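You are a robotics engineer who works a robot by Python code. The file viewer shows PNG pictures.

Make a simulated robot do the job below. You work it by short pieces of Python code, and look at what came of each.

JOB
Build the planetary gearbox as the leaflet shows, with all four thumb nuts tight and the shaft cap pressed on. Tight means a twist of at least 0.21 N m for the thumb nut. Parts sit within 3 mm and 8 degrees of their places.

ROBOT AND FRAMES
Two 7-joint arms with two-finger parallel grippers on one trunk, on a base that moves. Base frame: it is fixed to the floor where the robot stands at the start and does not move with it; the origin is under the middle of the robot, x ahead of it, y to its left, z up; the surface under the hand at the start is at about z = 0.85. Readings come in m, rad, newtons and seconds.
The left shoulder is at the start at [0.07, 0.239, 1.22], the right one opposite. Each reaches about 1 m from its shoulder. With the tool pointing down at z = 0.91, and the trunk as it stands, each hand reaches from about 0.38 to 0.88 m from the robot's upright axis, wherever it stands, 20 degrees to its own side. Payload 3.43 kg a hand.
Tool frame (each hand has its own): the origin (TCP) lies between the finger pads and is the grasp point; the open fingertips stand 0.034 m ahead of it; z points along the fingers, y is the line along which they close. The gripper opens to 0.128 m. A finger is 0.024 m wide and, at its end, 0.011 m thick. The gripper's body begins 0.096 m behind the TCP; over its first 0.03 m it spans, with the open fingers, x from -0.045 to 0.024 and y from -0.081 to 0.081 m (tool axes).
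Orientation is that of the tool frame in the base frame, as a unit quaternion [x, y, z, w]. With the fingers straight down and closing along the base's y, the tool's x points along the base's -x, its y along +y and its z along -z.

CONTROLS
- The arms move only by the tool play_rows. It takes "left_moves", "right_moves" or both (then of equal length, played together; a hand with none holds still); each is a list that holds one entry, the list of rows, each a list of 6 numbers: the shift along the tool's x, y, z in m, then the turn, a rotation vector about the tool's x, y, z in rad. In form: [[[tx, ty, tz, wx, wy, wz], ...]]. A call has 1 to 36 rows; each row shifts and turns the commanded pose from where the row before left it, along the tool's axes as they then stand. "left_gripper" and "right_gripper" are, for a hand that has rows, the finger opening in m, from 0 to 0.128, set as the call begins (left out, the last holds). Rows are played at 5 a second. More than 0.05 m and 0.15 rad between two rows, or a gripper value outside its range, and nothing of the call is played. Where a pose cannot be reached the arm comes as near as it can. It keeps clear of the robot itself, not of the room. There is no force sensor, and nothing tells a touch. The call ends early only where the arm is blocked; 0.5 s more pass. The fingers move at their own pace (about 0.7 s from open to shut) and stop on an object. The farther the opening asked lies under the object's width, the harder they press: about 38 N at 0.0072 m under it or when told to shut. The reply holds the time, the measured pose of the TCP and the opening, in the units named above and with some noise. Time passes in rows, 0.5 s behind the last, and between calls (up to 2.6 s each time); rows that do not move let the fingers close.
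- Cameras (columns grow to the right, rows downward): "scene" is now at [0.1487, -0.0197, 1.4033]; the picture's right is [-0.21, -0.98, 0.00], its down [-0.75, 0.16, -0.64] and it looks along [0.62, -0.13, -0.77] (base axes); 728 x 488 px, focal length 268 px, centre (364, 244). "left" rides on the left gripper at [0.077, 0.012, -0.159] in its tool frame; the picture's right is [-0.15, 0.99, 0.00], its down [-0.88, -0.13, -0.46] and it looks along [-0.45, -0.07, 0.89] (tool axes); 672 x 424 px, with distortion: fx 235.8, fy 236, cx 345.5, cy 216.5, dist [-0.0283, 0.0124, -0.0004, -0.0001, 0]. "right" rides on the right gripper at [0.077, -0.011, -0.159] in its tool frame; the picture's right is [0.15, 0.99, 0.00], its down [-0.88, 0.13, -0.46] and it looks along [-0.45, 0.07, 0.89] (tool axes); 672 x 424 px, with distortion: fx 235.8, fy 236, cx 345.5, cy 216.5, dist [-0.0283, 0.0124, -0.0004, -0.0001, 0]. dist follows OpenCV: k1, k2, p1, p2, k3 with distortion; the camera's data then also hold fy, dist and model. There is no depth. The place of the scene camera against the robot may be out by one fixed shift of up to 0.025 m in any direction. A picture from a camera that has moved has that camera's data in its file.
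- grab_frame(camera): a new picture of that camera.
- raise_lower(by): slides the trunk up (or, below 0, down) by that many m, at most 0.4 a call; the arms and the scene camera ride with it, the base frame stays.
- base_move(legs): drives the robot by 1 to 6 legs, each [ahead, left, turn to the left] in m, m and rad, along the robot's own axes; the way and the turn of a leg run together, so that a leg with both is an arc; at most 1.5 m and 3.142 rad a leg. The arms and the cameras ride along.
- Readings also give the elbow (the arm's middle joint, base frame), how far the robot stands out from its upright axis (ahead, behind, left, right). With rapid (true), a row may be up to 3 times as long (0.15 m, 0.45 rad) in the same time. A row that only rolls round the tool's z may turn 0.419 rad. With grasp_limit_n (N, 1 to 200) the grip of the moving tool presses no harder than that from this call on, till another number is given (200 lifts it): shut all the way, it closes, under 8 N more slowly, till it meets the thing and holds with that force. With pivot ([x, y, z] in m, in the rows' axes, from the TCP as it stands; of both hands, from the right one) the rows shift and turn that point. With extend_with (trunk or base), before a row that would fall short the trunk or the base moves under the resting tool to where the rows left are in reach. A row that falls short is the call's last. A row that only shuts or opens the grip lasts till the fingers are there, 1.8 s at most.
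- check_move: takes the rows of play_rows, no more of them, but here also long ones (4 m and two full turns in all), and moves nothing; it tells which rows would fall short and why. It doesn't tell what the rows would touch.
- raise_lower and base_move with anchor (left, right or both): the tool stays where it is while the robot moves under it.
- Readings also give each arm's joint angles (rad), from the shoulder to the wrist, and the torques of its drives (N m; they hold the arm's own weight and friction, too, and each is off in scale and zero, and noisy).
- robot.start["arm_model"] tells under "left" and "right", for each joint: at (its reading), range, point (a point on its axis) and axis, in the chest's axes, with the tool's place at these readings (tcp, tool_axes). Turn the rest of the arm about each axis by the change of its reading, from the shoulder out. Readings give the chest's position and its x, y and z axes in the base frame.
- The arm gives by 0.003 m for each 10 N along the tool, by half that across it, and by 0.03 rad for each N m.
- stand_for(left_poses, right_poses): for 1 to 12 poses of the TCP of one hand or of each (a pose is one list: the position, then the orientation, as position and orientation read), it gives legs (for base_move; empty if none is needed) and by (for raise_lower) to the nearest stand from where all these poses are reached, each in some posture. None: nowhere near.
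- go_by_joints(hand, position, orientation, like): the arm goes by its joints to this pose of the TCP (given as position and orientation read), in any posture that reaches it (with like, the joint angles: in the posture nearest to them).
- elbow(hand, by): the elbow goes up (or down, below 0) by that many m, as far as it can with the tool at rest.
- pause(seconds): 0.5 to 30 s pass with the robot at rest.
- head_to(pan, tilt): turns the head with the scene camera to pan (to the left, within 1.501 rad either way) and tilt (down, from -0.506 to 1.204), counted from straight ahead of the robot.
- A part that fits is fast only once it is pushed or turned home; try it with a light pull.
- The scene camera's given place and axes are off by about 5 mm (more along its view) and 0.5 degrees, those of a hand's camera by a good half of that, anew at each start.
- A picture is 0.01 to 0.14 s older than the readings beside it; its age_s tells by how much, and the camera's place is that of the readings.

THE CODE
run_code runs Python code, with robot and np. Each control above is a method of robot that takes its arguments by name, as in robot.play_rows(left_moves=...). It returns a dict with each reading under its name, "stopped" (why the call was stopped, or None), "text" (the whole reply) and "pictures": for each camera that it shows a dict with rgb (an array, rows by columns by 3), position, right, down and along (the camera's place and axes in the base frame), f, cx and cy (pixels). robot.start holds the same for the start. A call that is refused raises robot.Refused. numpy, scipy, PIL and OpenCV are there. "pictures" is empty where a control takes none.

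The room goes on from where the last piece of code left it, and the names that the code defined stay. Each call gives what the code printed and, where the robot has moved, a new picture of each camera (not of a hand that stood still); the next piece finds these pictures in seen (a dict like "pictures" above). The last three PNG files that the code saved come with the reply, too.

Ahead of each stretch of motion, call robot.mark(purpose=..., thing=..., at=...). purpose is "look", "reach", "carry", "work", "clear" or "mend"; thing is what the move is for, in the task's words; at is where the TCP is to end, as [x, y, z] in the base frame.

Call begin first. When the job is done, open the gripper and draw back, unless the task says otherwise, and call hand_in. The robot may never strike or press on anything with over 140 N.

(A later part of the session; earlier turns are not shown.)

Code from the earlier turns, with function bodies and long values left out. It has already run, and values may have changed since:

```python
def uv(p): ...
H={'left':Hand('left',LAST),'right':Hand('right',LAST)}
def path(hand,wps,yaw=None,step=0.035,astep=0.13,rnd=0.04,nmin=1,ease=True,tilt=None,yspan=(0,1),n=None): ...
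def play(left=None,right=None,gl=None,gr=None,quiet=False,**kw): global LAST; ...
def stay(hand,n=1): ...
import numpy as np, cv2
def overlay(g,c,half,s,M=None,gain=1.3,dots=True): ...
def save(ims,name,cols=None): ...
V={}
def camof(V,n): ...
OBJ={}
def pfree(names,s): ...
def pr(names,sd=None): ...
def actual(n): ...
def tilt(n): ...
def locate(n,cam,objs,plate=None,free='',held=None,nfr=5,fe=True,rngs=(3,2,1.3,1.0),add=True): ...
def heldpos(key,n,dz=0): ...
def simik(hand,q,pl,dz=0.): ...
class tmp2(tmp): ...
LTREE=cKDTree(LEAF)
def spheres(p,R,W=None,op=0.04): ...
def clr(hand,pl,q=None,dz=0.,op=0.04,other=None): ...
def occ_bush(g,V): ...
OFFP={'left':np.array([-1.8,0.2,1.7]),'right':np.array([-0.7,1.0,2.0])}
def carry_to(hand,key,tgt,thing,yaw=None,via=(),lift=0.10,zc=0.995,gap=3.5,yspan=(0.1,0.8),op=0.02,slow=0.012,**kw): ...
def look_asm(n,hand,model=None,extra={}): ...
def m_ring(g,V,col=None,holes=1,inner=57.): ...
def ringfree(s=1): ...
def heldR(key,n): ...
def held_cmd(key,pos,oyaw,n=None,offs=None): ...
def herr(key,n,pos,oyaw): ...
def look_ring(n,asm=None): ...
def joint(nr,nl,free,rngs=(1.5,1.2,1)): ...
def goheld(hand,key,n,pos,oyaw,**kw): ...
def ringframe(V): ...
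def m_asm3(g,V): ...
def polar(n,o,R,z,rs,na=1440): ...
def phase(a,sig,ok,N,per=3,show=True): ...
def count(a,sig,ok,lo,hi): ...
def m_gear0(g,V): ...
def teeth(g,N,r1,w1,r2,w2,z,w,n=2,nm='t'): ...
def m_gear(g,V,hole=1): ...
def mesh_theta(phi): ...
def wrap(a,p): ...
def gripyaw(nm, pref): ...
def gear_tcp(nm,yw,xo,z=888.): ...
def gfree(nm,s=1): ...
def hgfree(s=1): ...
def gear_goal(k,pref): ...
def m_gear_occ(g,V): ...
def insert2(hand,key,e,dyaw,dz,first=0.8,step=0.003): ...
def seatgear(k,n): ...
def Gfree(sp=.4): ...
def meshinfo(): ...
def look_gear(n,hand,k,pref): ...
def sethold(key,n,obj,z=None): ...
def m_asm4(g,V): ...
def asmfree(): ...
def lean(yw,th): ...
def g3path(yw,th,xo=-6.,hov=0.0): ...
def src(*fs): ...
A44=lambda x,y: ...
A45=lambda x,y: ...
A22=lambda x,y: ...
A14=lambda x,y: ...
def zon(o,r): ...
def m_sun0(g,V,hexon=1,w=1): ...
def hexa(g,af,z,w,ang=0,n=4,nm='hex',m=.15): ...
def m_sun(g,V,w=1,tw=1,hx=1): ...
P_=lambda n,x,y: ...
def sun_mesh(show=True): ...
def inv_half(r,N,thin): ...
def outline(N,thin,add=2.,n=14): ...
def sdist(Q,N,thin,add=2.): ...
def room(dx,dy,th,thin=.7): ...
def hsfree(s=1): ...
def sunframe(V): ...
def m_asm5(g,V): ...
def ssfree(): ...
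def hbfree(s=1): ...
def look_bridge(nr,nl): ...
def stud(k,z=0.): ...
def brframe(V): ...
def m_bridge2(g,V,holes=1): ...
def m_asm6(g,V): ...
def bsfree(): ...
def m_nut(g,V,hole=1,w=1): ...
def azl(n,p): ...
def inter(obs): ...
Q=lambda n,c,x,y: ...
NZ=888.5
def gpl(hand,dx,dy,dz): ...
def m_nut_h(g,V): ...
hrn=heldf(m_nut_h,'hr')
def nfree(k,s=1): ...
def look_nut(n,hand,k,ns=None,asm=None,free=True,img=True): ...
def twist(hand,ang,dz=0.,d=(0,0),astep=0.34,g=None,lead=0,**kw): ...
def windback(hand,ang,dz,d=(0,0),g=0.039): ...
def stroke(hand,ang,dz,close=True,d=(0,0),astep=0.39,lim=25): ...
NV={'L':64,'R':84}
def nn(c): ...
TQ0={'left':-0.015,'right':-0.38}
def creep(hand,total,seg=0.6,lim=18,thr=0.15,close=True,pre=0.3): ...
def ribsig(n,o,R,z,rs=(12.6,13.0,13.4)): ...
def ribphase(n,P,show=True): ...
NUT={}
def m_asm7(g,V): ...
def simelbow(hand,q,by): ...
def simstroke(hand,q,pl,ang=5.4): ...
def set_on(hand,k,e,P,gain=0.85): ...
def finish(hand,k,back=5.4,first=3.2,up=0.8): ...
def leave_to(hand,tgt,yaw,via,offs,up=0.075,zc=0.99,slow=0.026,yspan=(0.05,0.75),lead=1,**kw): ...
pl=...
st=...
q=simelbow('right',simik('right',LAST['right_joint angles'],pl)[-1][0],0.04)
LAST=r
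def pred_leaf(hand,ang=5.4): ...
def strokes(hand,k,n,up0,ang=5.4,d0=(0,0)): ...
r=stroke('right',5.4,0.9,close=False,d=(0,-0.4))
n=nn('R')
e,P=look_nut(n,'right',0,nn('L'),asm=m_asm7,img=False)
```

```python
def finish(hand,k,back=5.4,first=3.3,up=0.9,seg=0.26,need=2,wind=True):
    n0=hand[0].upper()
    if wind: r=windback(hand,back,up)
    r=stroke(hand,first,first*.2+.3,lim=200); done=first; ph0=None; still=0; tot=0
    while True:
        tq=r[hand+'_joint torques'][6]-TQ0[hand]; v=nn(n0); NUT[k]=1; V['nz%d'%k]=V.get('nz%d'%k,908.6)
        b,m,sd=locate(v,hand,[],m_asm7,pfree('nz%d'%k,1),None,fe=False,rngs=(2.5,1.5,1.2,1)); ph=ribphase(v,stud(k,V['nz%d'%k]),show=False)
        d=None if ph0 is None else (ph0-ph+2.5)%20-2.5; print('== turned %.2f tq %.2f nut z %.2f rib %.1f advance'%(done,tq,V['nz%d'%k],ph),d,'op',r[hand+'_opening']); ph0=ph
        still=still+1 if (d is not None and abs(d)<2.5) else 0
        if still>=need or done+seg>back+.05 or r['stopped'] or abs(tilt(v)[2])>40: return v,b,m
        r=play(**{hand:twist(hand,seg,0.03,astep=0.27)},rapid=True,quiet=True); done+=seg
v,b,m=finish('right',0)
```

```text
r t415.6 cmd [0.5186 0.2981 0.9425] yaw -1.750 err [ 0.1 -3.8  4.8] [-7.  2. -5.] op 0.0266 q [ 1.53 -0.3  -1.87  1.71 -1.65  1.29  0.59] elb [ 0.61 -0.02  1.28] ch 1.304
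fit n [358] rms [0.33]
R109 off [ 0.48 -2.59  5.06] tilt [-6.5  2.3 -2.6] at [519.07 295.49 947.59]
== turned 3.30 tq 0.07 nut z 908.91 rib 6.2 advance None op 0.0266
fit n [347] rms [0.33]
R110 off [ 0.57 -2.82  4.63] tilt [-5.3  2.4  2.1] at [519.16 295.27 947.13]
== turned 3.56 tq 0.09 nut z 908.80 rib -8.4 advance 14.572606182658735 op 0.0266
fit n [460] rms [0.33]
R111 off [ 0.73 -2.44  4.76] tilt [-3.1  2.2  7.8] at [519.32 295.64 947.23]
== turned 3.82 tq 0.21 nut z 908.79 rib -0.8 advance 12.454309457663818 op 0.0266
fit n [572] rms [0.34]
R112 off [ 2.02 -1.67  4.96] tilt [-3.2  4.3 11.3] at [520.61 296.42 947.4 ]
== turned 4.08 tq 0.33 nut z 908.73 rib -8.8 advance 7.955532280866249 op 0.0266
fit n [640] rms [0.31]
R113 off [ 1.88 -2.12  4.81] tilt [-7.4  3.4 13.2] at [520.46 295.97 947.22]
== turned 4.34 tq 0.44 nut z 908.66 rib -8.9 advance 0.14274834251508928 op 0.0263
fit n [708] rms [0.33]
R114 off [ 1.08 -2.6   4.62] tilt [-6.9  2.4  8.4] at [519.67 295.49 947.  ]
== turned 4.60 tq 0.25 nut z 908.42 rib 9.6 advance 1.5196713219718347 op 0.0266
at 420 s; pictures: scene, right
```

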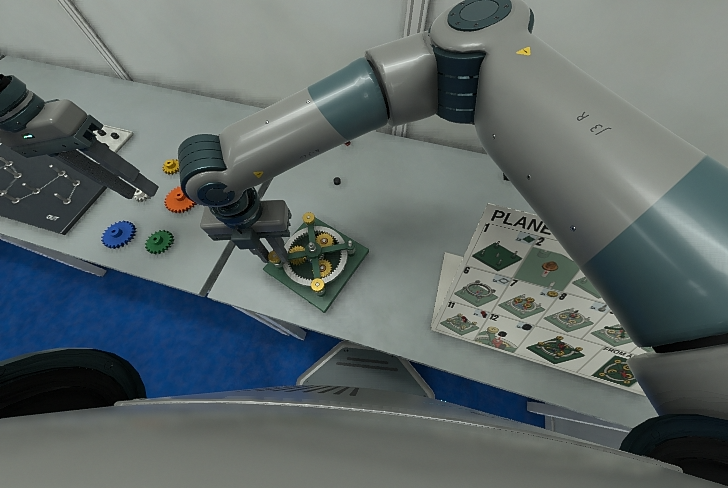

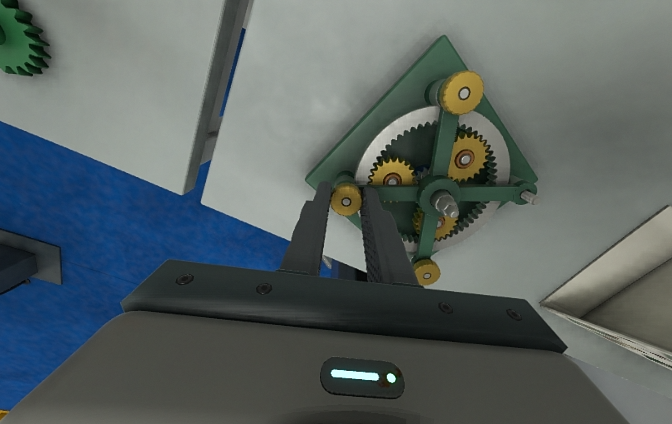

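```python
pl=leave_to('right',[V['n4x'],V['n4y'],NZ+.3],-0.26,[[0.64,0.10,1.03],[0.71,-0.05,1.03],[0.73,-0.3,1.03]],np.array([-1.6,-2.0,3.6]),astep=0.26,yspan=(0.06,0.55),zc=1.0)
q=clr('right',pl,op=0.04)
U=np.array([uv(p[0]) for p in pl]); print('max u',U[:,0].max())
o=simik('right',LAST['right_joint angles'],pl); print('j7',np.round([x[0][6] for x in o],1)); print('elbow z',np.round([x[1][3][2] for x in o],2))
```

```text
right rows 33 {'leaf': (0.076, 'arm2', 32), 'wall': (-0.01, 'wrist', 26), 'rwall': (0.206, 'arm2', 21), 'other': (0.134, 'body', 4)} q [ 1.4   0.86 -1.81  0.97 -1.45  1.2  -2.82] margin [1.3  0.11 0.72 0.59 1.2  0.61 0.18]
max u 0.897959647264476
j7 [ 1.9  1.9  1.9  1.9  1.9  1.7  1.4  1.1  0.8  0.5  0.1 -0.2 -0.5 -0.9 -1.2 -1.5 -1.8 -1.9 -2.  -2.1 -2.2 -2.3 -2.4 -2.6 -2.7 -2.8 -2.8 -2.8 -2.8
 -2.8 -2.8 -2.8 -2.8]
elbow z [1.26 1.27 1.28 1.29 1.3  1.31 1.32 1.32 1.32 1.33 1.33 1.33 1.33 1.33 1.33 1.33 1.33 1.32 1.32 1.32 1.32 1.32 1.31 1.31 1.3  1.29 1.27 1.26 1.26
 1.25 1.25 1.25 1.24]
at 420 s; pictures: none, as the robot has not moved
```

```python
pl=leave_to('right',[V['n4x']-.5,V['n4y'],NZ+.3],-0.29,[[0.64,0.10,1.03],[0.71,-0.05,1.03],[0.73,-0.3,1.03]],np.array([-1.6,-2.0,3.6]),astep=0.26,yspan=(0.06,0.55),zc=1.0)
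robot.mark(purpose='reach',thing='thumb nut',at=list(pl[-1][0]))
r=play(right=pl,gr=0.042,rapid=True); print(r['right_joint torques'])
n=nn('R'); b,m,sd=locate(n,'right',['n4'],None,{},None); sethold('hr',n,'n4')
save([overlay(b(V),camof(V,n).proj([V['n4x'],V['n4y'],860])[0],(60,45),7,m)],'a.png')
```

```text
r t427.7 cmd [ 0.8068 -0.4797  0.8852] yaw -0.290 err [-1.8 -1.2  4.1] [2. 2. 1.] op 0.0418 q [ 1.39  0.88 -1.77  1.02 -1.49  1.22 -2.77] elb [ 0.48 -0.47  1.24] ch 1.301
[25.34, 3.88, 9.82, -0.92, 0.1, 0.17, -0.36]
fit n [120] rms [0.36]
R115 off [-2.22 -2.5   3.6 ] tilt [2.2 1.  1.1] at [ 804.62 -482.23  888.8 ]
hr [-0.99    0.7208 38.9334] tilt in hand [-1.8 -1.6]
at 428 s; pictures: scene, right, a.png
```

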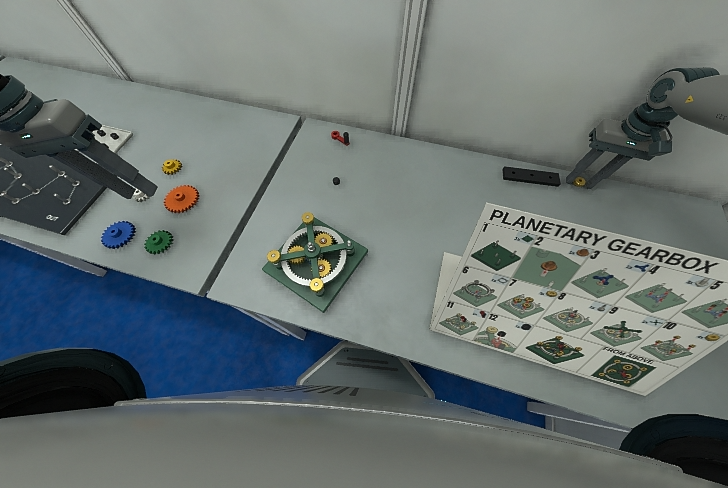

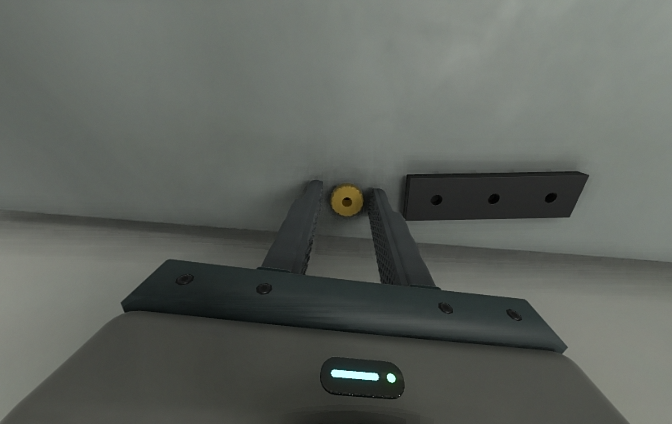

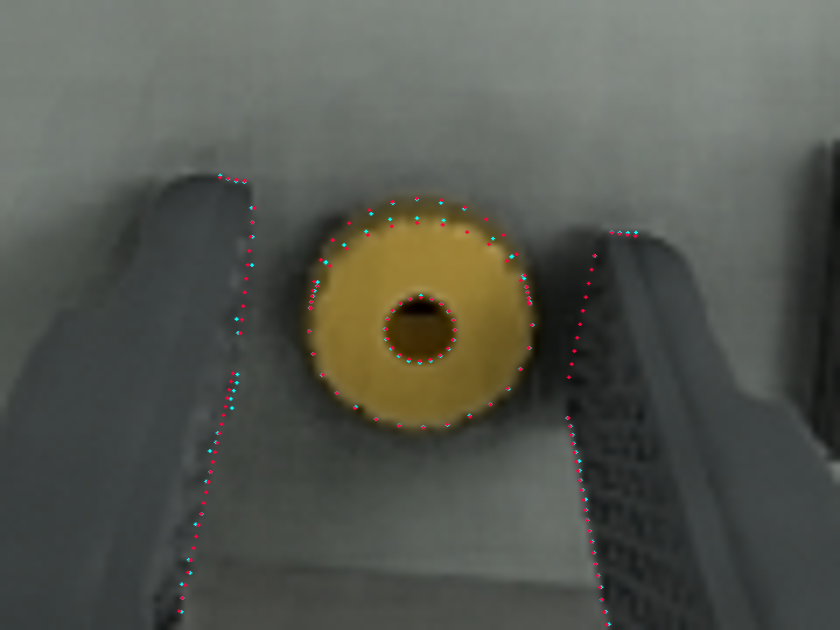

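```python
r=play(right=gpl('right',-.7,.5,-.3),gr=0.,grasp_limit_n=25)
V['hrx']=V['hry']=0.; V['hrz']=38.6; del OBJ['n4']
n=nn('R'); b,m,sd=locate(n,'right',[],None,nfree('hr'),hrn,fe=False); pr('hrx hry hrz',sd); print(heldpos('hr',n))
OFFP['right']=np.array([0.,-1.6,3.5]); cur=H['right'].p.copy()
t=(stud(2,928.)+[0,0,V['hrz']]-OFFP['right'])*1e-3
pl=path('right',[cur+[-0.01,0,0.13],[0.73,-0.3,1.03],[0.68,-0.03,1.03],[t[0],t[1],1.015],t+[0,0,0.012]],yaw=1.45,step=0.045,rnd=0.05,yspan=(0.5,0.93),astep=0.26)
with tmp2('right',pl[-1]): pl+=path('right',[t],n=2,ease=False)
q=clr('right',pl,op=.027); simstroke('right',q,pl[-1:])
o=simik('right',LAST['right_joint angles'],pl); print('j7',np.round([x[0][6] for x in o],1))
```

```text
r t429.2 cmd [ 0.8077 -0.4795  0.8849] yaw -0.290 err [-2.3 -1.2  4.6] [1. 4. 1.] op 0.0264 q [ 1.39  0.87 -1.77  1.01 -1.48  1.22 -2.77] elb [ 0.48 -0.48  1.24] ch 1.301
fit n [56] rms [0.37]
R116 off [-2.29 -1.61  4.19] tilt [1.4 4.  1.4] at [ 805.36 -481.06  889.09]
hrx=0.23(0.26) hry=-0.10(0.08) hrz=38.14(0.57)
[ 804.96   -481.0429  850.9536]
right rows 26 {'leaf': (0.073, 'cam', 16), 'wall': (-0.01, 'wrist', 0), 'rwall': (0.2, 'arm2', 6), 'other': (0.257, 'wrist', 21)} q [ 1.52  0.1  -1.82  2.03 -1.73  1.37 -2.69] margin [1.32 0.5  0.75 0.45 1.13 0.58 0.24]
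  start [ 1.52  0.1  -1.82  2.03 -1.73  1.37 -2.69] end [ 1.04  0.11 -1.38  2.02 -2.01  1.89  2.54] elb z 1.27 1.09 leaf -0.034 margin [1.45 0.5  0.75 0.49 0.85 0.11 0.31]
j7 [-2.8 -2.8 -2.7 -2.7 -2.7 -2.6 -2.4 -2.3 -2.2 -2.1 -2.  -1.8 -2.  -2.1 -2.2 -2.3 -2.4 -2.5 -2.6 -2.7 -2.7 -2.7 -2.7 -2.7 -2.7 -2.7]
at 429 s; pictures: scene, right
```

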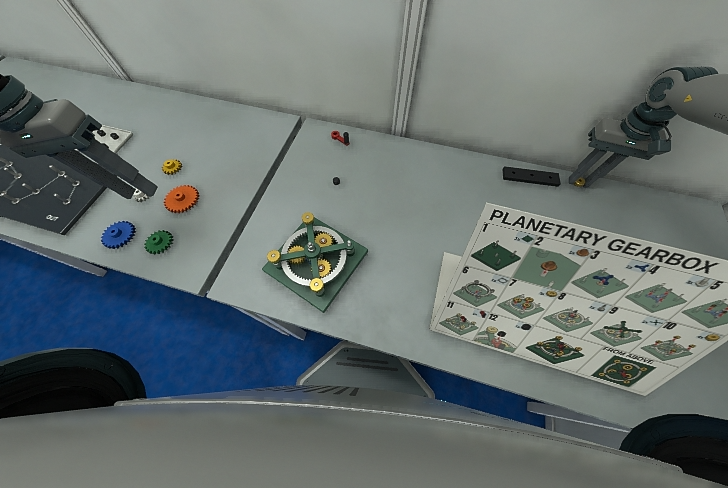

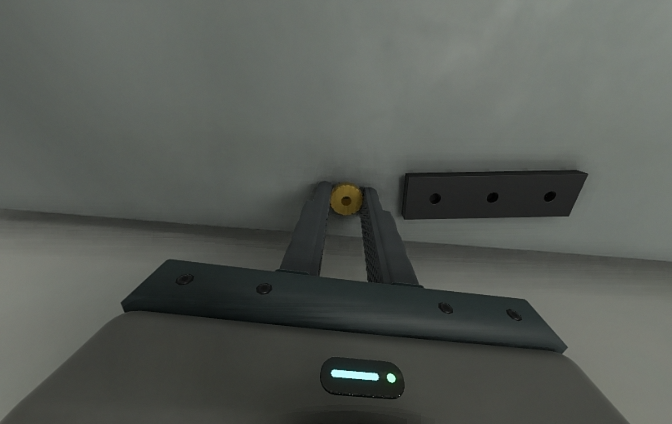

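```python
robot.mark(purpose='carry',thing='thumb nut',at=list(pl[-1][0]))
r=play(right=pl,rapid=True)
r=robot.elbow(hand='right',by=float(1.365-r['right_elbow'][2])); LAST=r; print(r['stopped'],r['right_joint angles'],r['right_elbow'])
simstroke('right',LAST['right_joint angles'],stay('right'))
e,P=look_nut(nn('R'),'right',2,nn('L'),asm=m_asm7); print(e)
```

```text
r t435.7 cmd [0.5591 0.138  0.9626] yaw 1.450 err [0.1 0.2 4.1] [-3.  0. -4.] op 0.0264 q [ 1.53  0.1  -1.82  2.05 -1.72  1.37 -2.67] elb [ 0.64 -0.19  1.28] ch 1.302
None [1.759, 0.021, -2.035, 2.047, -1.611, 1.079, -2.646] [0.6317, -0.148, 1.3649]
  start [ 1.75  0.02 -2.04  2.04 -1.62  1.07 -2.66] end [ 1.54  0.09 -1.88  2.02 -1.74  1.3   2.72] elb z 1.36 1.28 leaf 0.100 margin [1.22 0.42 0.52 0.48 1.12 0.7  0.28]
fit n [424] rms [0.4]
R117 off [ 0.37 -2.64  4.96] tilt [-2.3  0.7 -5.7] at [559.45 135.36 967.6 ]
fit n [843] rms [0.42]
fit n [424, 855] rms [0.39, 0.42]
hrx=-0.36(0.09) hry=-0.08(0.07) hrz=39.30(0.18)
nut bottom z 928.23  nut-stud [ 0.43 -0.75]  tcp-stud [ 0.3  -1.08] off [ 0.32 -2.61  4.89] tilt [-2.2  0.5 -5.8] tq -0.38
[-0.4274  0.7484]
at 437 s; pictures: scene, right, a.png
```

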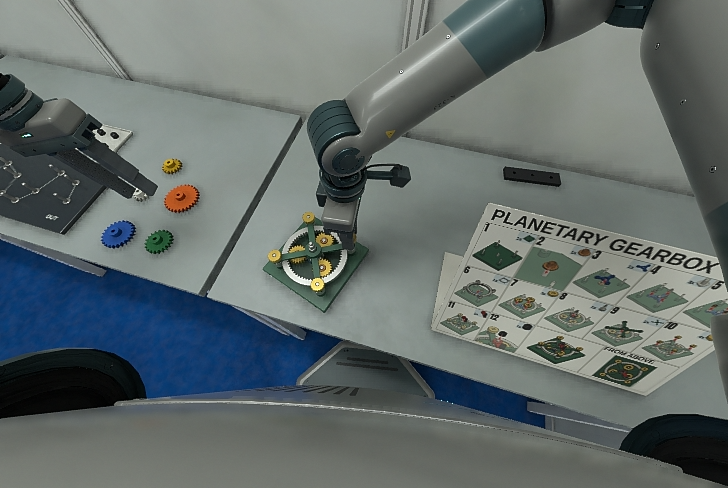

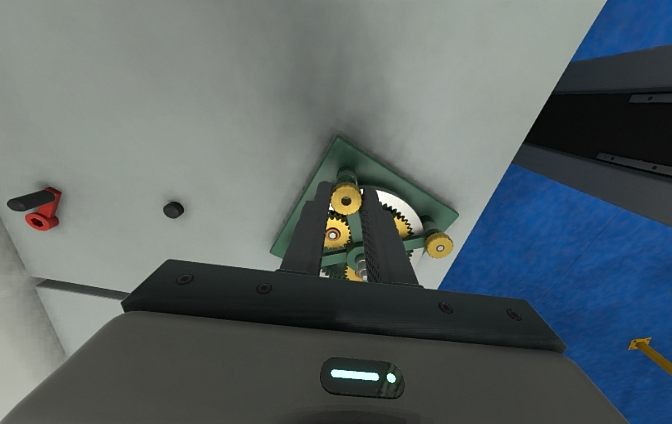

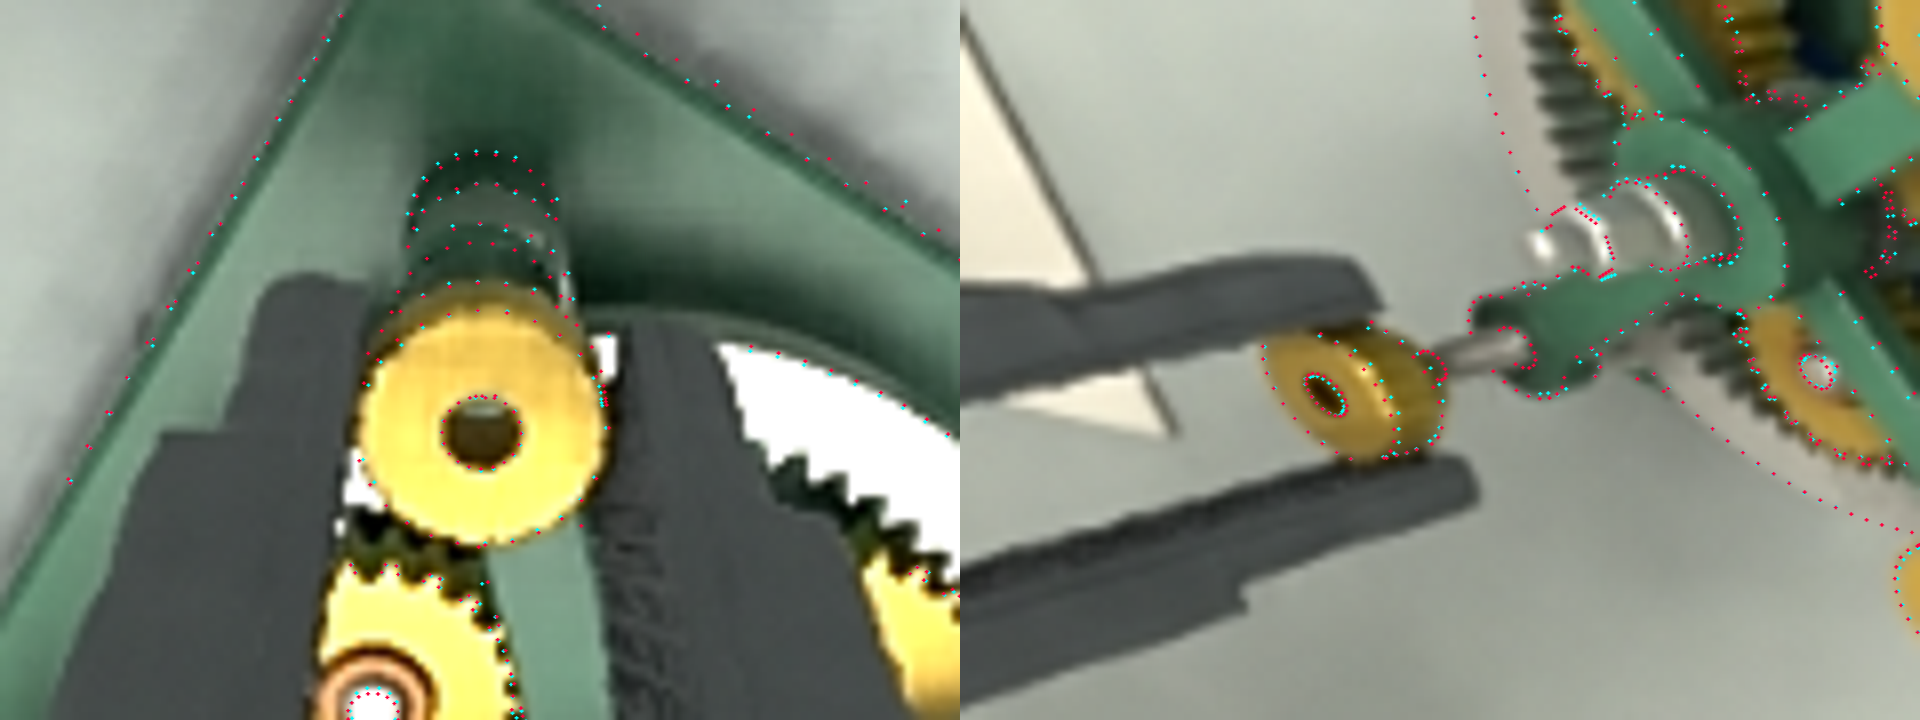

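```python
e,P=set_on('right',2,e*1.25,P); print(LAST['right_joint torques']); lf,qe=pred_leaf('right'); print(lf,qe)
if 913.0<P[2]<914.6 and lf>0.05:
    ribphase('R%d'%NV['R'],stud(2,P[2]))
    robot.mark(purpose='work',thing='thumb nut',at=list(H['right'].p+[0,0,-0.005]))
    r=stroke('right',5.4,0.9,close=False)
    n=nn('R'); e,P=look_nut(n,'right',2,nn('L'),asm=m_asm7); ribphase(n,stud(2,P[2]))
```

```text
r t438.1 cmd [0.5586 0.1388 0.9544] yaw 1.450 err [ 1.2 -1.8  5.2] [-3.  0. -4.] op 0.0264 q [ 1.74  0.02 -2.05  2.04 -1.63  1.08 -2.64] elb [ 0.63 -0.15  1.36] ch 1.300
fit n [386] rms [0.4]
R118 off [ 1.01 -2.55  5.2 ] tilt [-3.2  1.3 -5.1] at [559.64 136.23 959.6 ]
fit n [828] rms [0.41]
fit n [385, 827] rms [0.4, 0.41]
hrx=-0.50(0.10) hry=-0.04(0.07) hrz=39.64(0.19)
nut bottom z 920.02  nut-stud [0.56 0.17]  tcp-stud [ 0.47 -0.29] off [ 0.95 -2.58  5.26] tilt [-3.4  0.9 -5.5] tq -0.33
r t439.0 cmd [0.5583 0.1387 0.9465] yaw 1.450 err [ 1.4 -2.3  6.4] [-3.  0. -4.] op 0.0264 q [ 1.73  0.01 -2.07  2.03 -1.65  1.06 -2.63] elb [ 0.63 -0.15  1.36] ch 1.304
fit n [404] rms [0.39]
R119 off [ 0.72 -2.69  6.8 ] tilt [-2.2 -0.1 -6.4] at [559.06 136.01 953.28]
fit n [850] rms [0.41]
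fit n [401, 850] rms [0.39, 0.41]
hrx=-0.53(0.10) hry=0.01(0.07) hrz=39.84(0.19)
nut bottom z 913.51  nut-stud [0.04 0.03]  tcp-stud [-0.03 -0.48] off [ 0.7  -2.72  6.87] tilt [-2.3 -0.3 -6.6] tq -0.31
[22.32, 2.32, 9.18, 0.26, 0.15, 0.02, -0.31]
0.08776649699319275 [ 1.4665  0.1053 -1.8257  2.0122 -1.7816  1.3777  2.6992]
R119 rib phase 5.3 deg amp 825 hand yaw 82.7 [5.4, 4.6, 5.1, 4.5, 5.3, 7.5]
r t442.4 cmd [0.5583 0.1387 0.9456] yaw -3.950 err [ 0.2 -1.   5.8] [-1. -2.  3.] op 0.0264 q [ 1.52  0.09 -1.85  2.04 -1.75  1.34  2.72] elb [ 0.64 -0.18  1.27] ch 1.303
fit n [423] rms [0.35]
R120 off [ 0.87 -2.67  6.44] tilt [-0.4 -1.5  7.6] at [559.22 136.04 952.03]
fit n [833] rms [0.41]
fit n [424, 833] rms [0.36, 0.41]
hrx=-0.25(0.11) hry=-0.11(0.08) hrz=39.64(0.20)
nut bottom z 912.44  nut-stud [ 0.14 -0.14]  tcp-stud [ 0.23 -0.39] off [ 0.93 -2.68  6.5 ] tilt [-0.5 -1.2  8. ] tq -0.39
R120 rib phase -2.9 deg amp 434 hand yaw 134.1 [-2.5, -3.4, -4.6, -1.6]
at 442 s; pictures: scene, right, a.png
```

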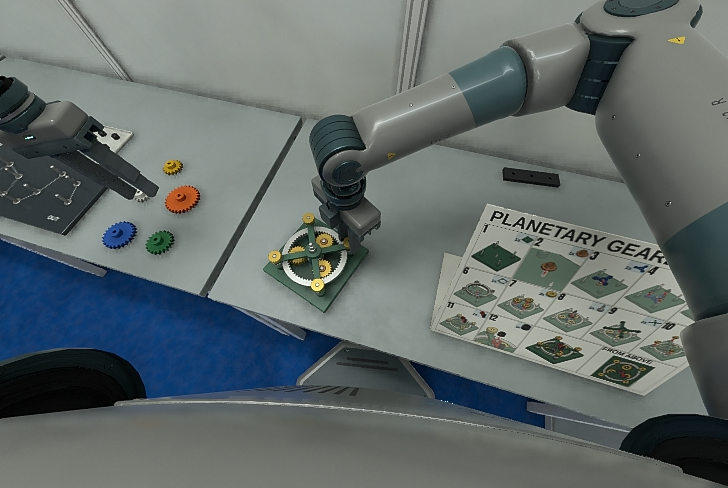

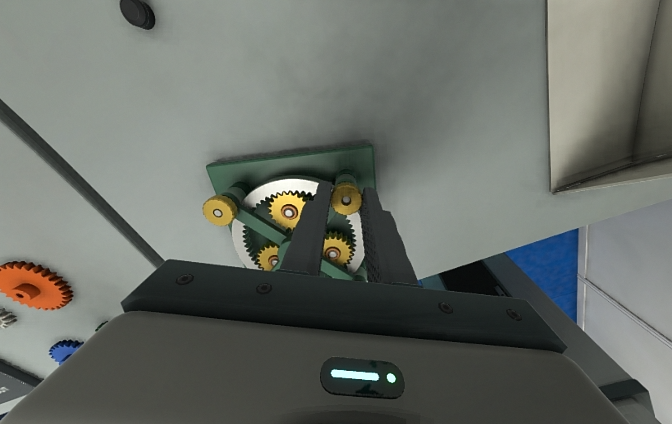

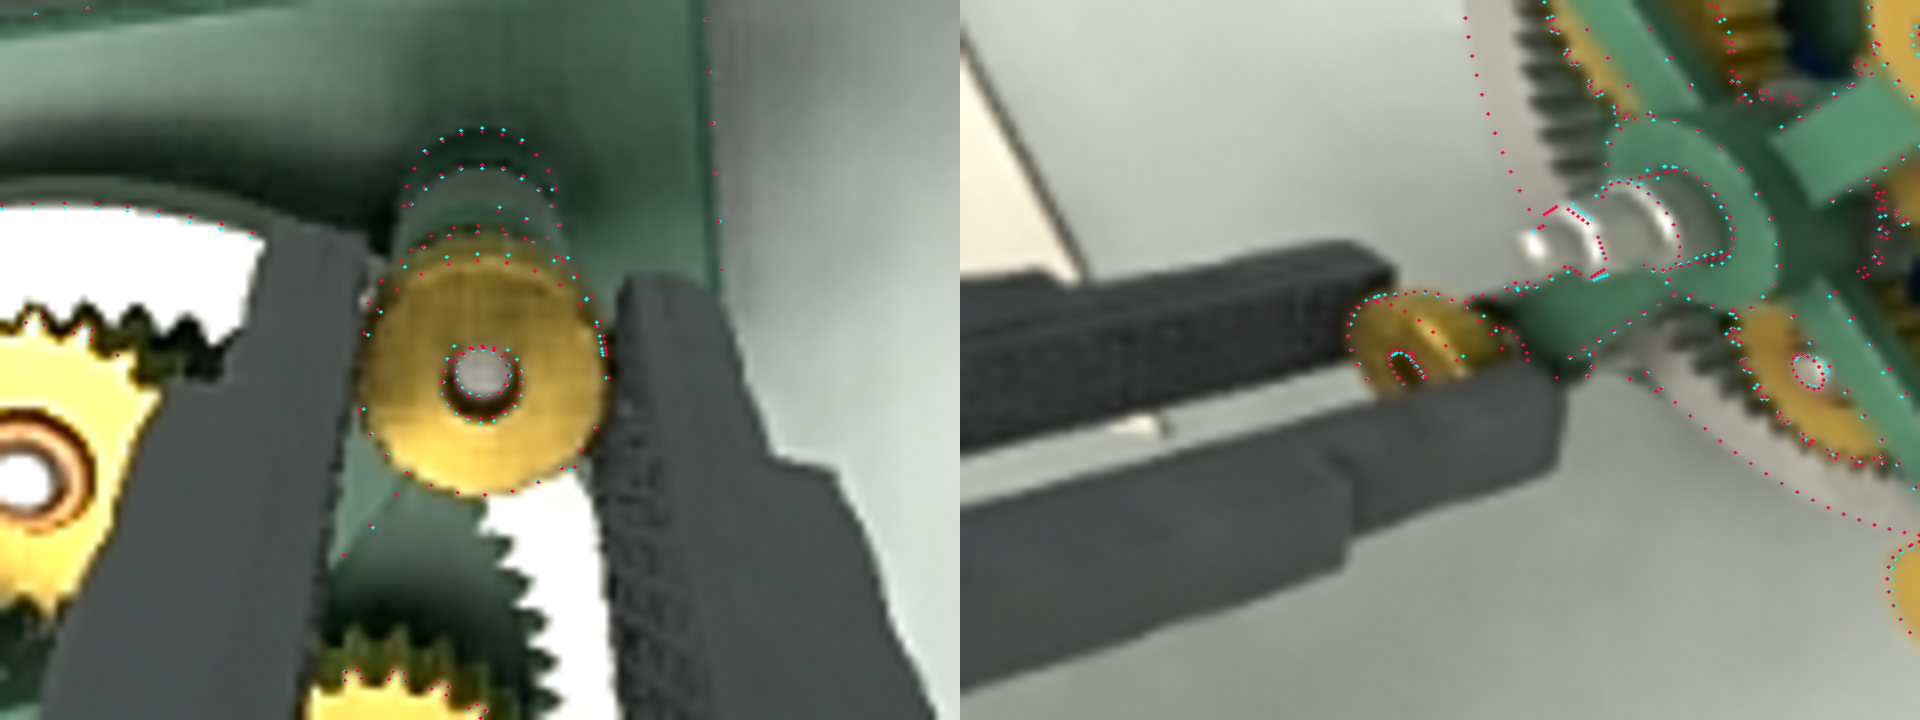

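```python
ok=strokes('right',2,3,0.6,d0=(0,0.2))
if ok: v,b,m=finish('right',2,first=3.55)
```

```text
back: elbow [0.635, -0.1495, 1.3593] leaf ahead 0.090 [ 1.48  0.11 -1.83  2.02 -1.78  1.37  2.7 ] None
r t450.2 cmd [0.5583 0.1389 0.9445] yaw -3.950 err [-0.  -1.8  4.6] [-2.  1. -2.] op 0.0267 q [ 1.52  0.09 -1.86  2.03 -1.75  1.34  2.72] elb [ 0.63 -0.18  1.27] ch 1.303
fit n [422] rms [0.36]
R121 off [ 0.79 -2.63  5.32] tilt [-4.3 -0.  -0.1] at [559.14 136.27 949.8 ]
fit n [815] rms [0.43]
fit n [424, 810] rms [0.36, 0.41]
hrx=-0.22(0.11) hry=-0.12(0.07) hrz=38.72(0.20)
nut bottom z 911.23  nut-stud [ 0.02 -0.11]  tcp-stud [ 0.09 -0.31] off [ 0.83 -2.68  5.47] tilt [-4.8  0.1  0.1] tq -0.37
R121 rib phase 7.5 deg amp 484 hand yaw 133.7 [6.2, 7.6, 8.0, 7.7, 7.7]
  back: elbow [0.635, -0.1493, 1.3559] leaf ahead 0.092 [ 1.49  0.1  -1.84  2.02 -1.77  1.36  2.71] None
r t458.0 cmd [0.5583 0.1389 0.9434] yaw -3.950 err [ 1.  -2.6  6.5] [-4.  2.  3.] op 0.0266 q [ 1.52  0.09 -1.85  2.03 -1.75  1.34  2.72] elb [ 0.64 -0.18  1.27] ch 1.302
fit n [427] rms [0.37]
R122 off [ 0.63 -2.48  6.04] tilt [-4.6 -0.5  6.5] at [558.98 136.43 949.42]
fit n [835] rms [0.41]
fit n [428, 835] rms [0.37, 0.41]
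hrx=0.10(0.11) hry=-0.18(0.07) hrz=39.10(0.21)
nut bottom z 910.34  nut-stud [ 0.11 -0.11]  tcp-stud [-0.09 -0.11] off [ 0.63 -2.48  6.06] tilt [-4.6 -0.5  6.5] tq -0.38
R122 rib phase -1.7 deg amp 419 hand yaw 134.1 [-1.2, -2.0, -3.1, -0.3]
  back: elbow [0.6344, -0.1476, 1.3549] leaf ahead 0.087 [ 1.47  0.1  -1.83  2.01 -1.78  1.38  2.7 ] None
r t465.8 cmd [0.5583 0.1389 0.9423] yaw -3.950 err [-0.3 -0.7  4.9] [-4.  2. -6.] op 0.0266 q [ 1.52  0.09 -1.86  2.03 -1.75  1.34  2.73] elb [ 0.63 -0.18  1.27] ch 1.302
fit n [418] rms [0.37]
R123 off [ 0.78 -2.58  5.59] tilt [-3.7  0.7 -2.1] at [559.13 136.32 947.87]
fit n [831] rms [0.43]
fit n [418, 833] rms [0.37, 0.43]
hrx=-0.32(0.11) hry=-0.04(0.07) hrz=38.94(0.22)
nut bottom z 909.03  nut-stud [-0.17 -0.  ]  tcp-stud [ 0.04 -0.23] off [ 0.79 -2.61  5.69] tilt [-4.   0.6 -2.1] tq -0.32
R123 rib phase 8.7 deg amp 452 hand yaw 133.6 [5.7, 9.5, -9.3, 7.6, 8.3, 6.9]
r t472.6 cmd [0.5583 0.1389 0.9422] yaw -2.100 err [ 0.4 -2.   6.7] [-5.  1. -1.] op 0.0268 q [ 1.61  0.06 -1.95  2.03 -1.7   1.22  0.89] elb [ 0.64 -0.17  1.31] ch 1.299
fit n [771] rms [0.31]
R124 off [ 0.95 -2.07  6.19] tilt [-6.7 -0.3  8.4] at [559.3  136.84 948.36]
== turned 3.55 tq 0.15 nut z 909.17 rib 6.1 advance None op 0.0268
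fit n [838] rms [0.34]
R125 off [ 1.12 -2.2   6.15] tilt [-5.5  2.1 13.5] at [559.47 136.7  948.29]
== turned 3.81 tq 0.29 nut z 909.17 rib -8.3 advance 14.401528738198945 op 0.0268
fit n [835] rms [0.34]
R126 off [ 1.62 -1.85  5.94] tilt [-6.3 -4.9 15.6] at [559.97 137.05 948.05]
== turned 4.07 tq 0.21 nut z 909.27 rib 3.6 advance 8.054068970944858 op 0.0269
fit n [778] rms [0.37]
R127 off [ 1.27 -2.36  6.12] tilt [-2.  -3.5 14.7] at [559.62 136.54 948.2 ]
== turned 4.33 tq 0.23 nut z 909.16 rib 4.2 advance -0.5933217456392099 op 0.0266
fit n [693] rms [0.35]
R128 off [ 1.12 -2.62  5.92] tilt [-1.9 -0.7 13.5] at [559.47 136.28 947.97]
== turned 4.59 tq 0.21 nut z 909.16 rib 3.8 advance 0.4404665319291219 op 0.0266
at 476 s; pictures: scene, right, a.png
```

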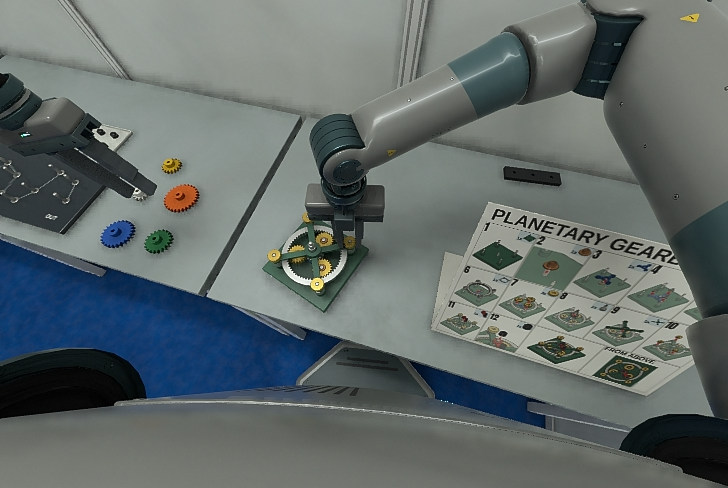

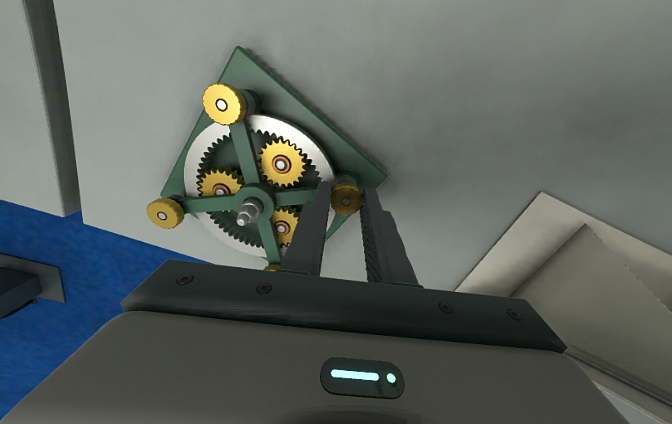

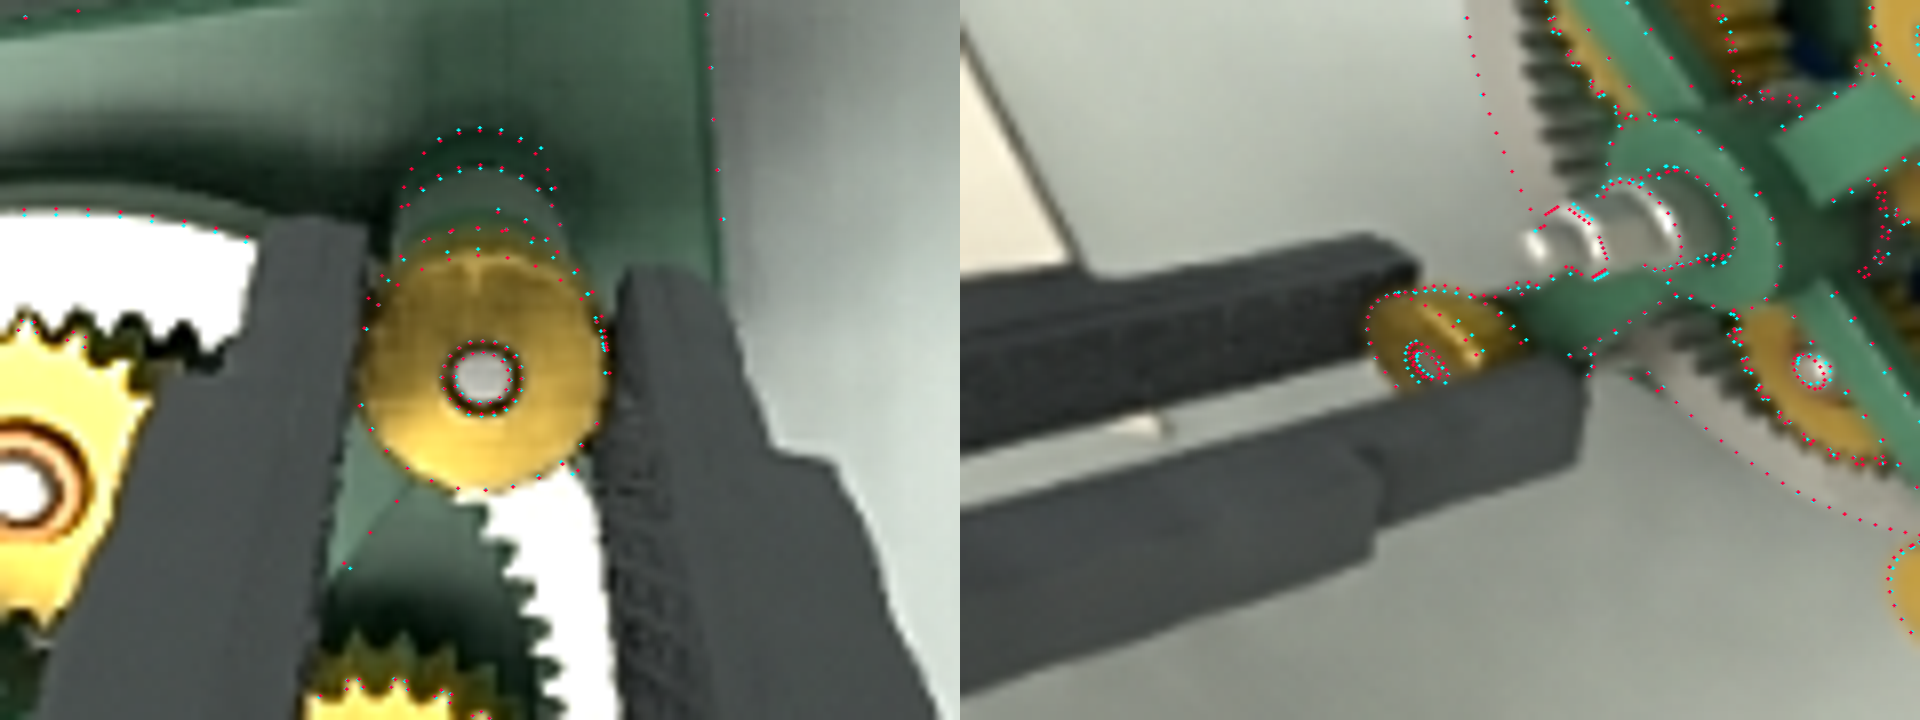

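```python
def retwist(hand,k,ang,astep=0.35,close=False):
    r=play(**{hand:twist(hand,ang,0.0,astep=astep,lead=1 if close else 0),**({'g'+hand[0]:0.} if close else {})},rapid=True,grasp_limit_n=200,quiet=True); tq=r[hand+'_joint torques'][6]-TQ0[hand]; v=nn(hand[0].upper())
    b,m,sd=locate(v,hand,[],m_asm7,pfree('nz%d'%k,1),None,fe=False,rngs=(2.5,1.5,1.2,1)); ph=ribphase(v,stud(k,V['nz%d'%k])); print('tq %.2f'%tq,'op',r[hand+'_opening'],'j7',r[hand+'_joint angles'][6],r['stopped']); return ph
ph=retwist('right',2,0.62,astep=0.31)
for n in ('R126','R127','R128'): ribphase(n,stud(2,908.7))
for k,ns in ((3,['L69','R104','R108','R114','R128']),(1,['R99','R104','R108','R114']),(0,['R114','R128'])):
    for n in ns: print(k,end=' '); ribphase(n,stud(k,908.7))
```

```text
fit n [489] rms [0.36]
R129 off [ 0.61 -2.4   6.14] tilt [-2.9  3.5 11.7] at [558.96 136.5  948.19]
R129 rib phase 3.0 deg amp 282 hand yaw 145.2 [3.0, 3.2, 2.9]
tq 0.37 op 0.0266 j7 2.522 None
R126 rib phase 3.8 deg amp 392 hand yaw -149.2 [3.6, 5.1, 3.5, 3.4, 4.0, -1.6]
R127 rib phase 4.2 deg amp 419 hand yaw -164.2 [2.5, 4.2, 5.0, 4.2, 4.0, 4.7]
R128 rib phase 3.7 deg amp 294 hand yaw -179.1 [2.0, 6.8, 3.0, 4.3, 2.5]
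3 L69 rib phase -3.0 deg amp 402 hand yaw -17.9 [-4.0, -3.3, -1.0, -3.7, -2.0, -3.3]
3 R104 rib phase -3.0 deg amp 1437 hand yaw 88.5 [-3.4, -2.1, -2.9, -3.9, -2.4, -3.2]
3 R108 rib phase -2.8 deg amp 2448 hand yaw 139.4 [-3.4, -3.3, -3.0, -2.5, -2.1, -2.8]
3 R114 rib phase -2.7 deg amp 1217 hand yaw -174.3 [-3.9, -1.8, -3.3, -3.3, -1.9, -2.5]
3 R128 rib phase -3.4 deg amp 1735 hand yaw -179.1 [-2.9, -3.5, -3.5, -4.2, -4.7, -2.7]
1 R99 rib phase 9.2 deg amp 359 hand yaw -170.1 [-9.7, 9.2, 9.5, 6.7, 9.3]
1 R104 rib phase 9.7 deg amp 1877 hand yaw 88.5 [9.8, 9.2, 9.5, -9.7, 9.5, -9.9]
1 R108 rib phase 9.8 deg amp 484 hand yaw 139.4 [8.8, 9.8, 9.1, -9.9, -9.2, -9.2]
1 R114 rib phase -8.1 deg amp 51 hand yaw -174.3 []
0 R114 rib phase 9.5 deg amp 483 hand yaw -174.3 [8.5, -8.3, 9.1, 9.8, 8.7, -9.6]
0 R128 rib phase 9.6 deg amp 509 hand yaw -179.1 [8.7, 8.9, 8.7, -8.2, 9.7, 9.8]
at 477 s; pictures: scene, right
```

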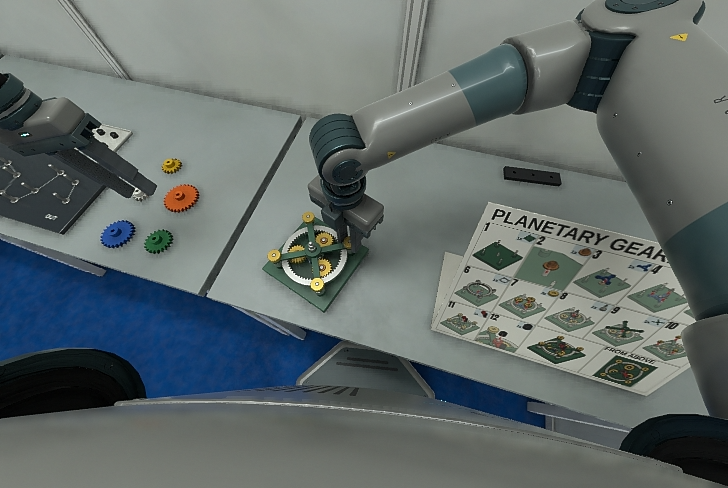

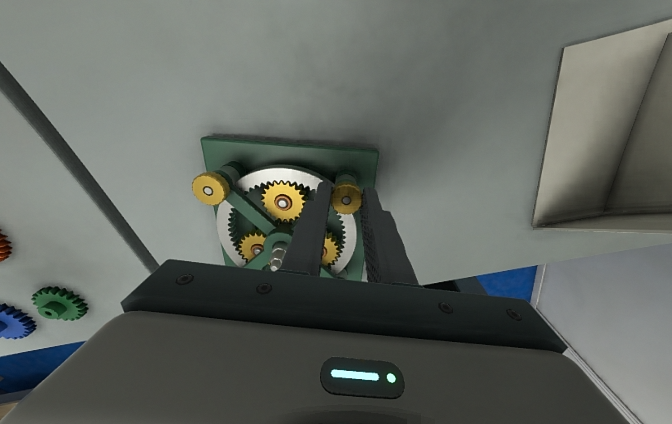

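```python
def hop(hand,k,yaw,offs,zc=0.99):
    t=(stud(k,908.6+38.6)-offs)*1e-3; cur=H[hand].p.copy()
    pl=stay(hand,1)+path(hand,[[cur[0],cur[1],zc],[t[0],t[1],zc],t+[0,0,0.016]],yaw=yaw,step=0.035,rnd=0.025,yspan=(0.15,0.85),astep=0.3)
    with tmp2(hand,pl[-1]): pl+=path(hand,[t],step=0.008,ease=False)
    return pl
pl=hop('right',3,-1.9,np.array([0.3,-2.5,4.8]))
q=clr('right',pl,op=.042); simstroke('right',q,pl[-1:],ang=1.2)
robot.mark(purpose='reach',thing='thumb nut',at=list(pl[-1][0]))
r=play(right=pl,gr=0.042,rapid=True)
v=nn('R'); b,m,sd=locate(v,'right',[],m_asm7,pfree('nz3',1),None,fe=False,rngs=(2.5,1.5,1.2,1)); ribphase(v,stud(3,908.7)); o,R=actual(v); e=stud(3,908.6+38.6)-o; print(e)
```

```text
right rows 16 {'leaf': (0.097, 'arm3', 0), 'wall': (0.229, 'arm2', 3), 'rwall': (0.484, 'arm1', 0), 'other': (0.139, 'cam', 10)} q [ 1.53 -0.12 -1.86  1.63 -1.63  1.29  0.47] margin [1.36 0.28 0.7  0.48 1.12 0.67 0.48]
  start [ 1.53 -0.12 -1.86  1.63 -1.63  1.29  0.47] end [ 1.49 -0.12 -1.85  1.61 -1.67  1.31  1.67] elb z 1.27 1.25 leaf 0.093 margin [1.44 0.28 0.71 0.89 1.19 0.7  1.33]
r t480.9 cmd [0.6182 0.2384 0.9424] yaw -1.900 err [-0.2 -3.   5. ] [-6.  1. -2.] op 0.0416 q [ 1.52 -0.12 -1.84  1.64 -1.64  1.31  0.49] elb [ 0.63 -0.09  1.27] ch 1.301
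fit n [559] rms [0.33]
R130 off [ 0.21 -2.    5.46] tilt [-7.1 -0.7 -1.9] at [618.38 236.4  947.86]
R130 rib phase -2.6 deg amp 507 hand yaw -109.0 [-0.6, -4.1, -3.0, -1.8, -2.4, -3.8]
[ 0.0936 -0.498  -0.6591]
at 481 s; pictures: scene, right
```

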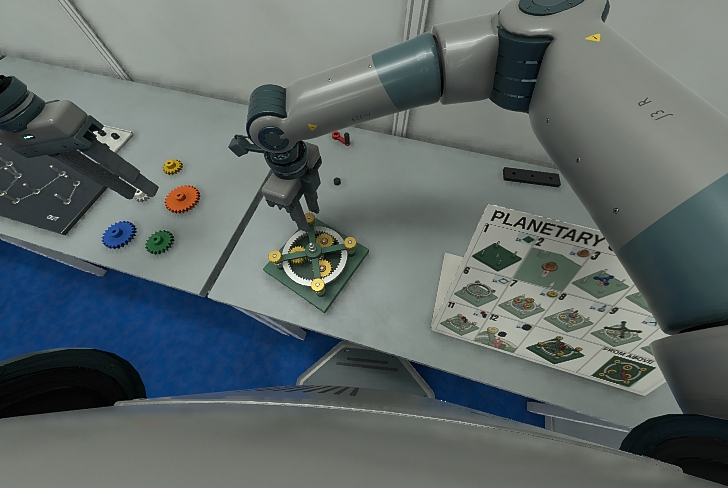

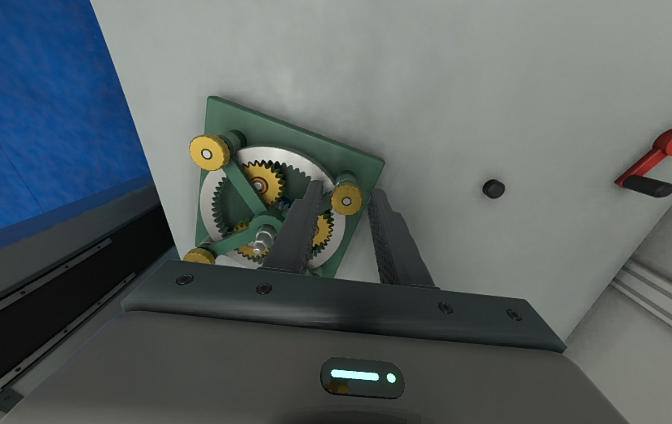

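```python
robot.mark(purpose='work',thing='thumb nut',at=list(H['right'].p))
H_=H['right']; pl=path('right',[H_.p+np.array([0,-.3,-.4])*1e-3],n=1)
with tmp2('right',pl[-1]): pl=stay('right',1)+pl+twist('right',0.3,0,astep=0.3)
r=play(right=pl,gr=0.,rapid=True,grasp_limit_n=200,quiet=True); print('tq %.2f'%(r['right_joint torques'][6]-TQ0['right']))
v=nn('R'); b,m,sd=locate(v,'right',[],m_asm7,pfree('nz3',1),None,fe=False,rngs=(2.5,1.5,1.2,1)); ribphase(v,stud(3,908.7))
ph=retwist('right',3,0.62,astep=0.31)
```

```text
tq 0.38
fit n [464] rms [0.32]
R131 off [ 0.51 -2.26  5.33] tilt [-1.8  2.9 15. ] at [618.69 235.84 947.33]
R131 rib phase -8.9 deg amp 398 hand yaw -125.2 [-8.4, -9.8, -8.1, -8.1, -8.3, 9.6]
fit n [357] rms [0.38]
R132 off [ 0.96 -2.04  5.32] tilt [-2.8  0.2  9.1] at [619.13 236.06 947.32]
R132 rib phase 9.7 deg amp 420 hand yaw -161.1 [8.5, -9.5, 8.3, 10.0, 9.4, -8.9]
tq 0.28 op 0.0266 j7 1.395 None
at 483 s; pictures: scene, right
```

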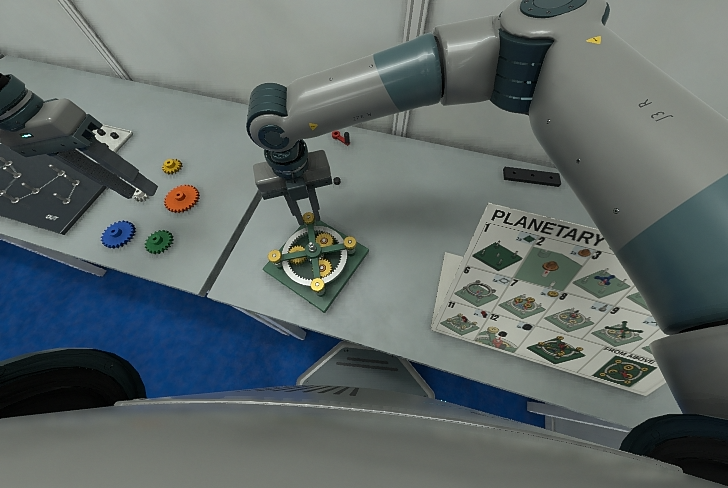

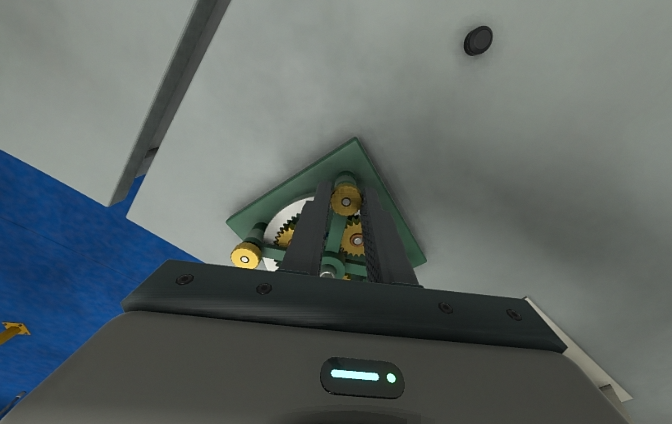

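```python
pl=hop('right',1,-1.3,np.array([0.2,-1.7,3.3]),zc=1.005)
q=clr('right',pl,op=.042); simstroke('right',q,pl[-1:],ang=1.0)
o=simik('right',LAST['right_joint angles'],pl)
if o[-1][1][3][2]>1.235:
    robot.mark(purpose='reach',thing='thumb nut',at=list(pl[-1][0]))
    r=play(right=pl,gr=0.042,rapid=True)
    v=nn('R'); b,m,sd=locate(v,'right',[],m_asm7,pfree('nz1',1),None,fe=False,rngs=(2.5,1.5,1.2,1)); ribphase(v,stud(1,908.7)); o,R=actual(v); e=stud(1,908.6+38.6)-o; print(e,pred_leaf('right',1.0))
```

```text
right rows 14 {'leaf': (0.102, 'arm2', 0), 'wall': (0.25, 'arm2', 5), 'rwall': (0.484, 'arm1', 0), 'other': (0.146, 'wrist', 8)} q [ 1.53 -0.14 -1.9   2.1  -1.77  1.31  0.38] margin [1.35 0.26 0.66 0.38 1.09 0.64 1.61]
  start [ 1.53 -0.14 -1.9   2.1  -1.77  1.31  0.38] end [ 1.43 -0.12 -1.87  2.09 -1.84  1.4   1.36] elb z 1.27 1.23 leaf 0.074 margin [1.43 0.26 0.66 0.41 1.02 0.6  1.65]
r t486.8 cmd [0.4594 0.1975 0.9439] yaw -1.300 err [ 0.4 -3.   4.6] [-0.  3.  0.] op 0.0415 q [ 1.52 -0.14 -1.89  2.11 -1.78  1.33  0.39] elb [ 0.63 -0.08  1.28] ch 1.305
fit n [689] rms [0.32]
R133 off [ 0.97 -2.62  6.43] tilt [-3.1  0.3 -1.8] at [460.34 194.86 950.33]
R133 rib phase 9.5 deg amp 537 hand yaw -74.6 [9.0, -9.4, 8.5, -9.8, 8.6, 9.6]
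[-0.7654  0.923  -3.128 ] (np.float64(0.07938361192250909), array([ 1.4265, -0.1059, -1.8456,  2.0978, -1.8278,  1.4229,  1.3511]))
at 487 s; pictures: scene, right
```

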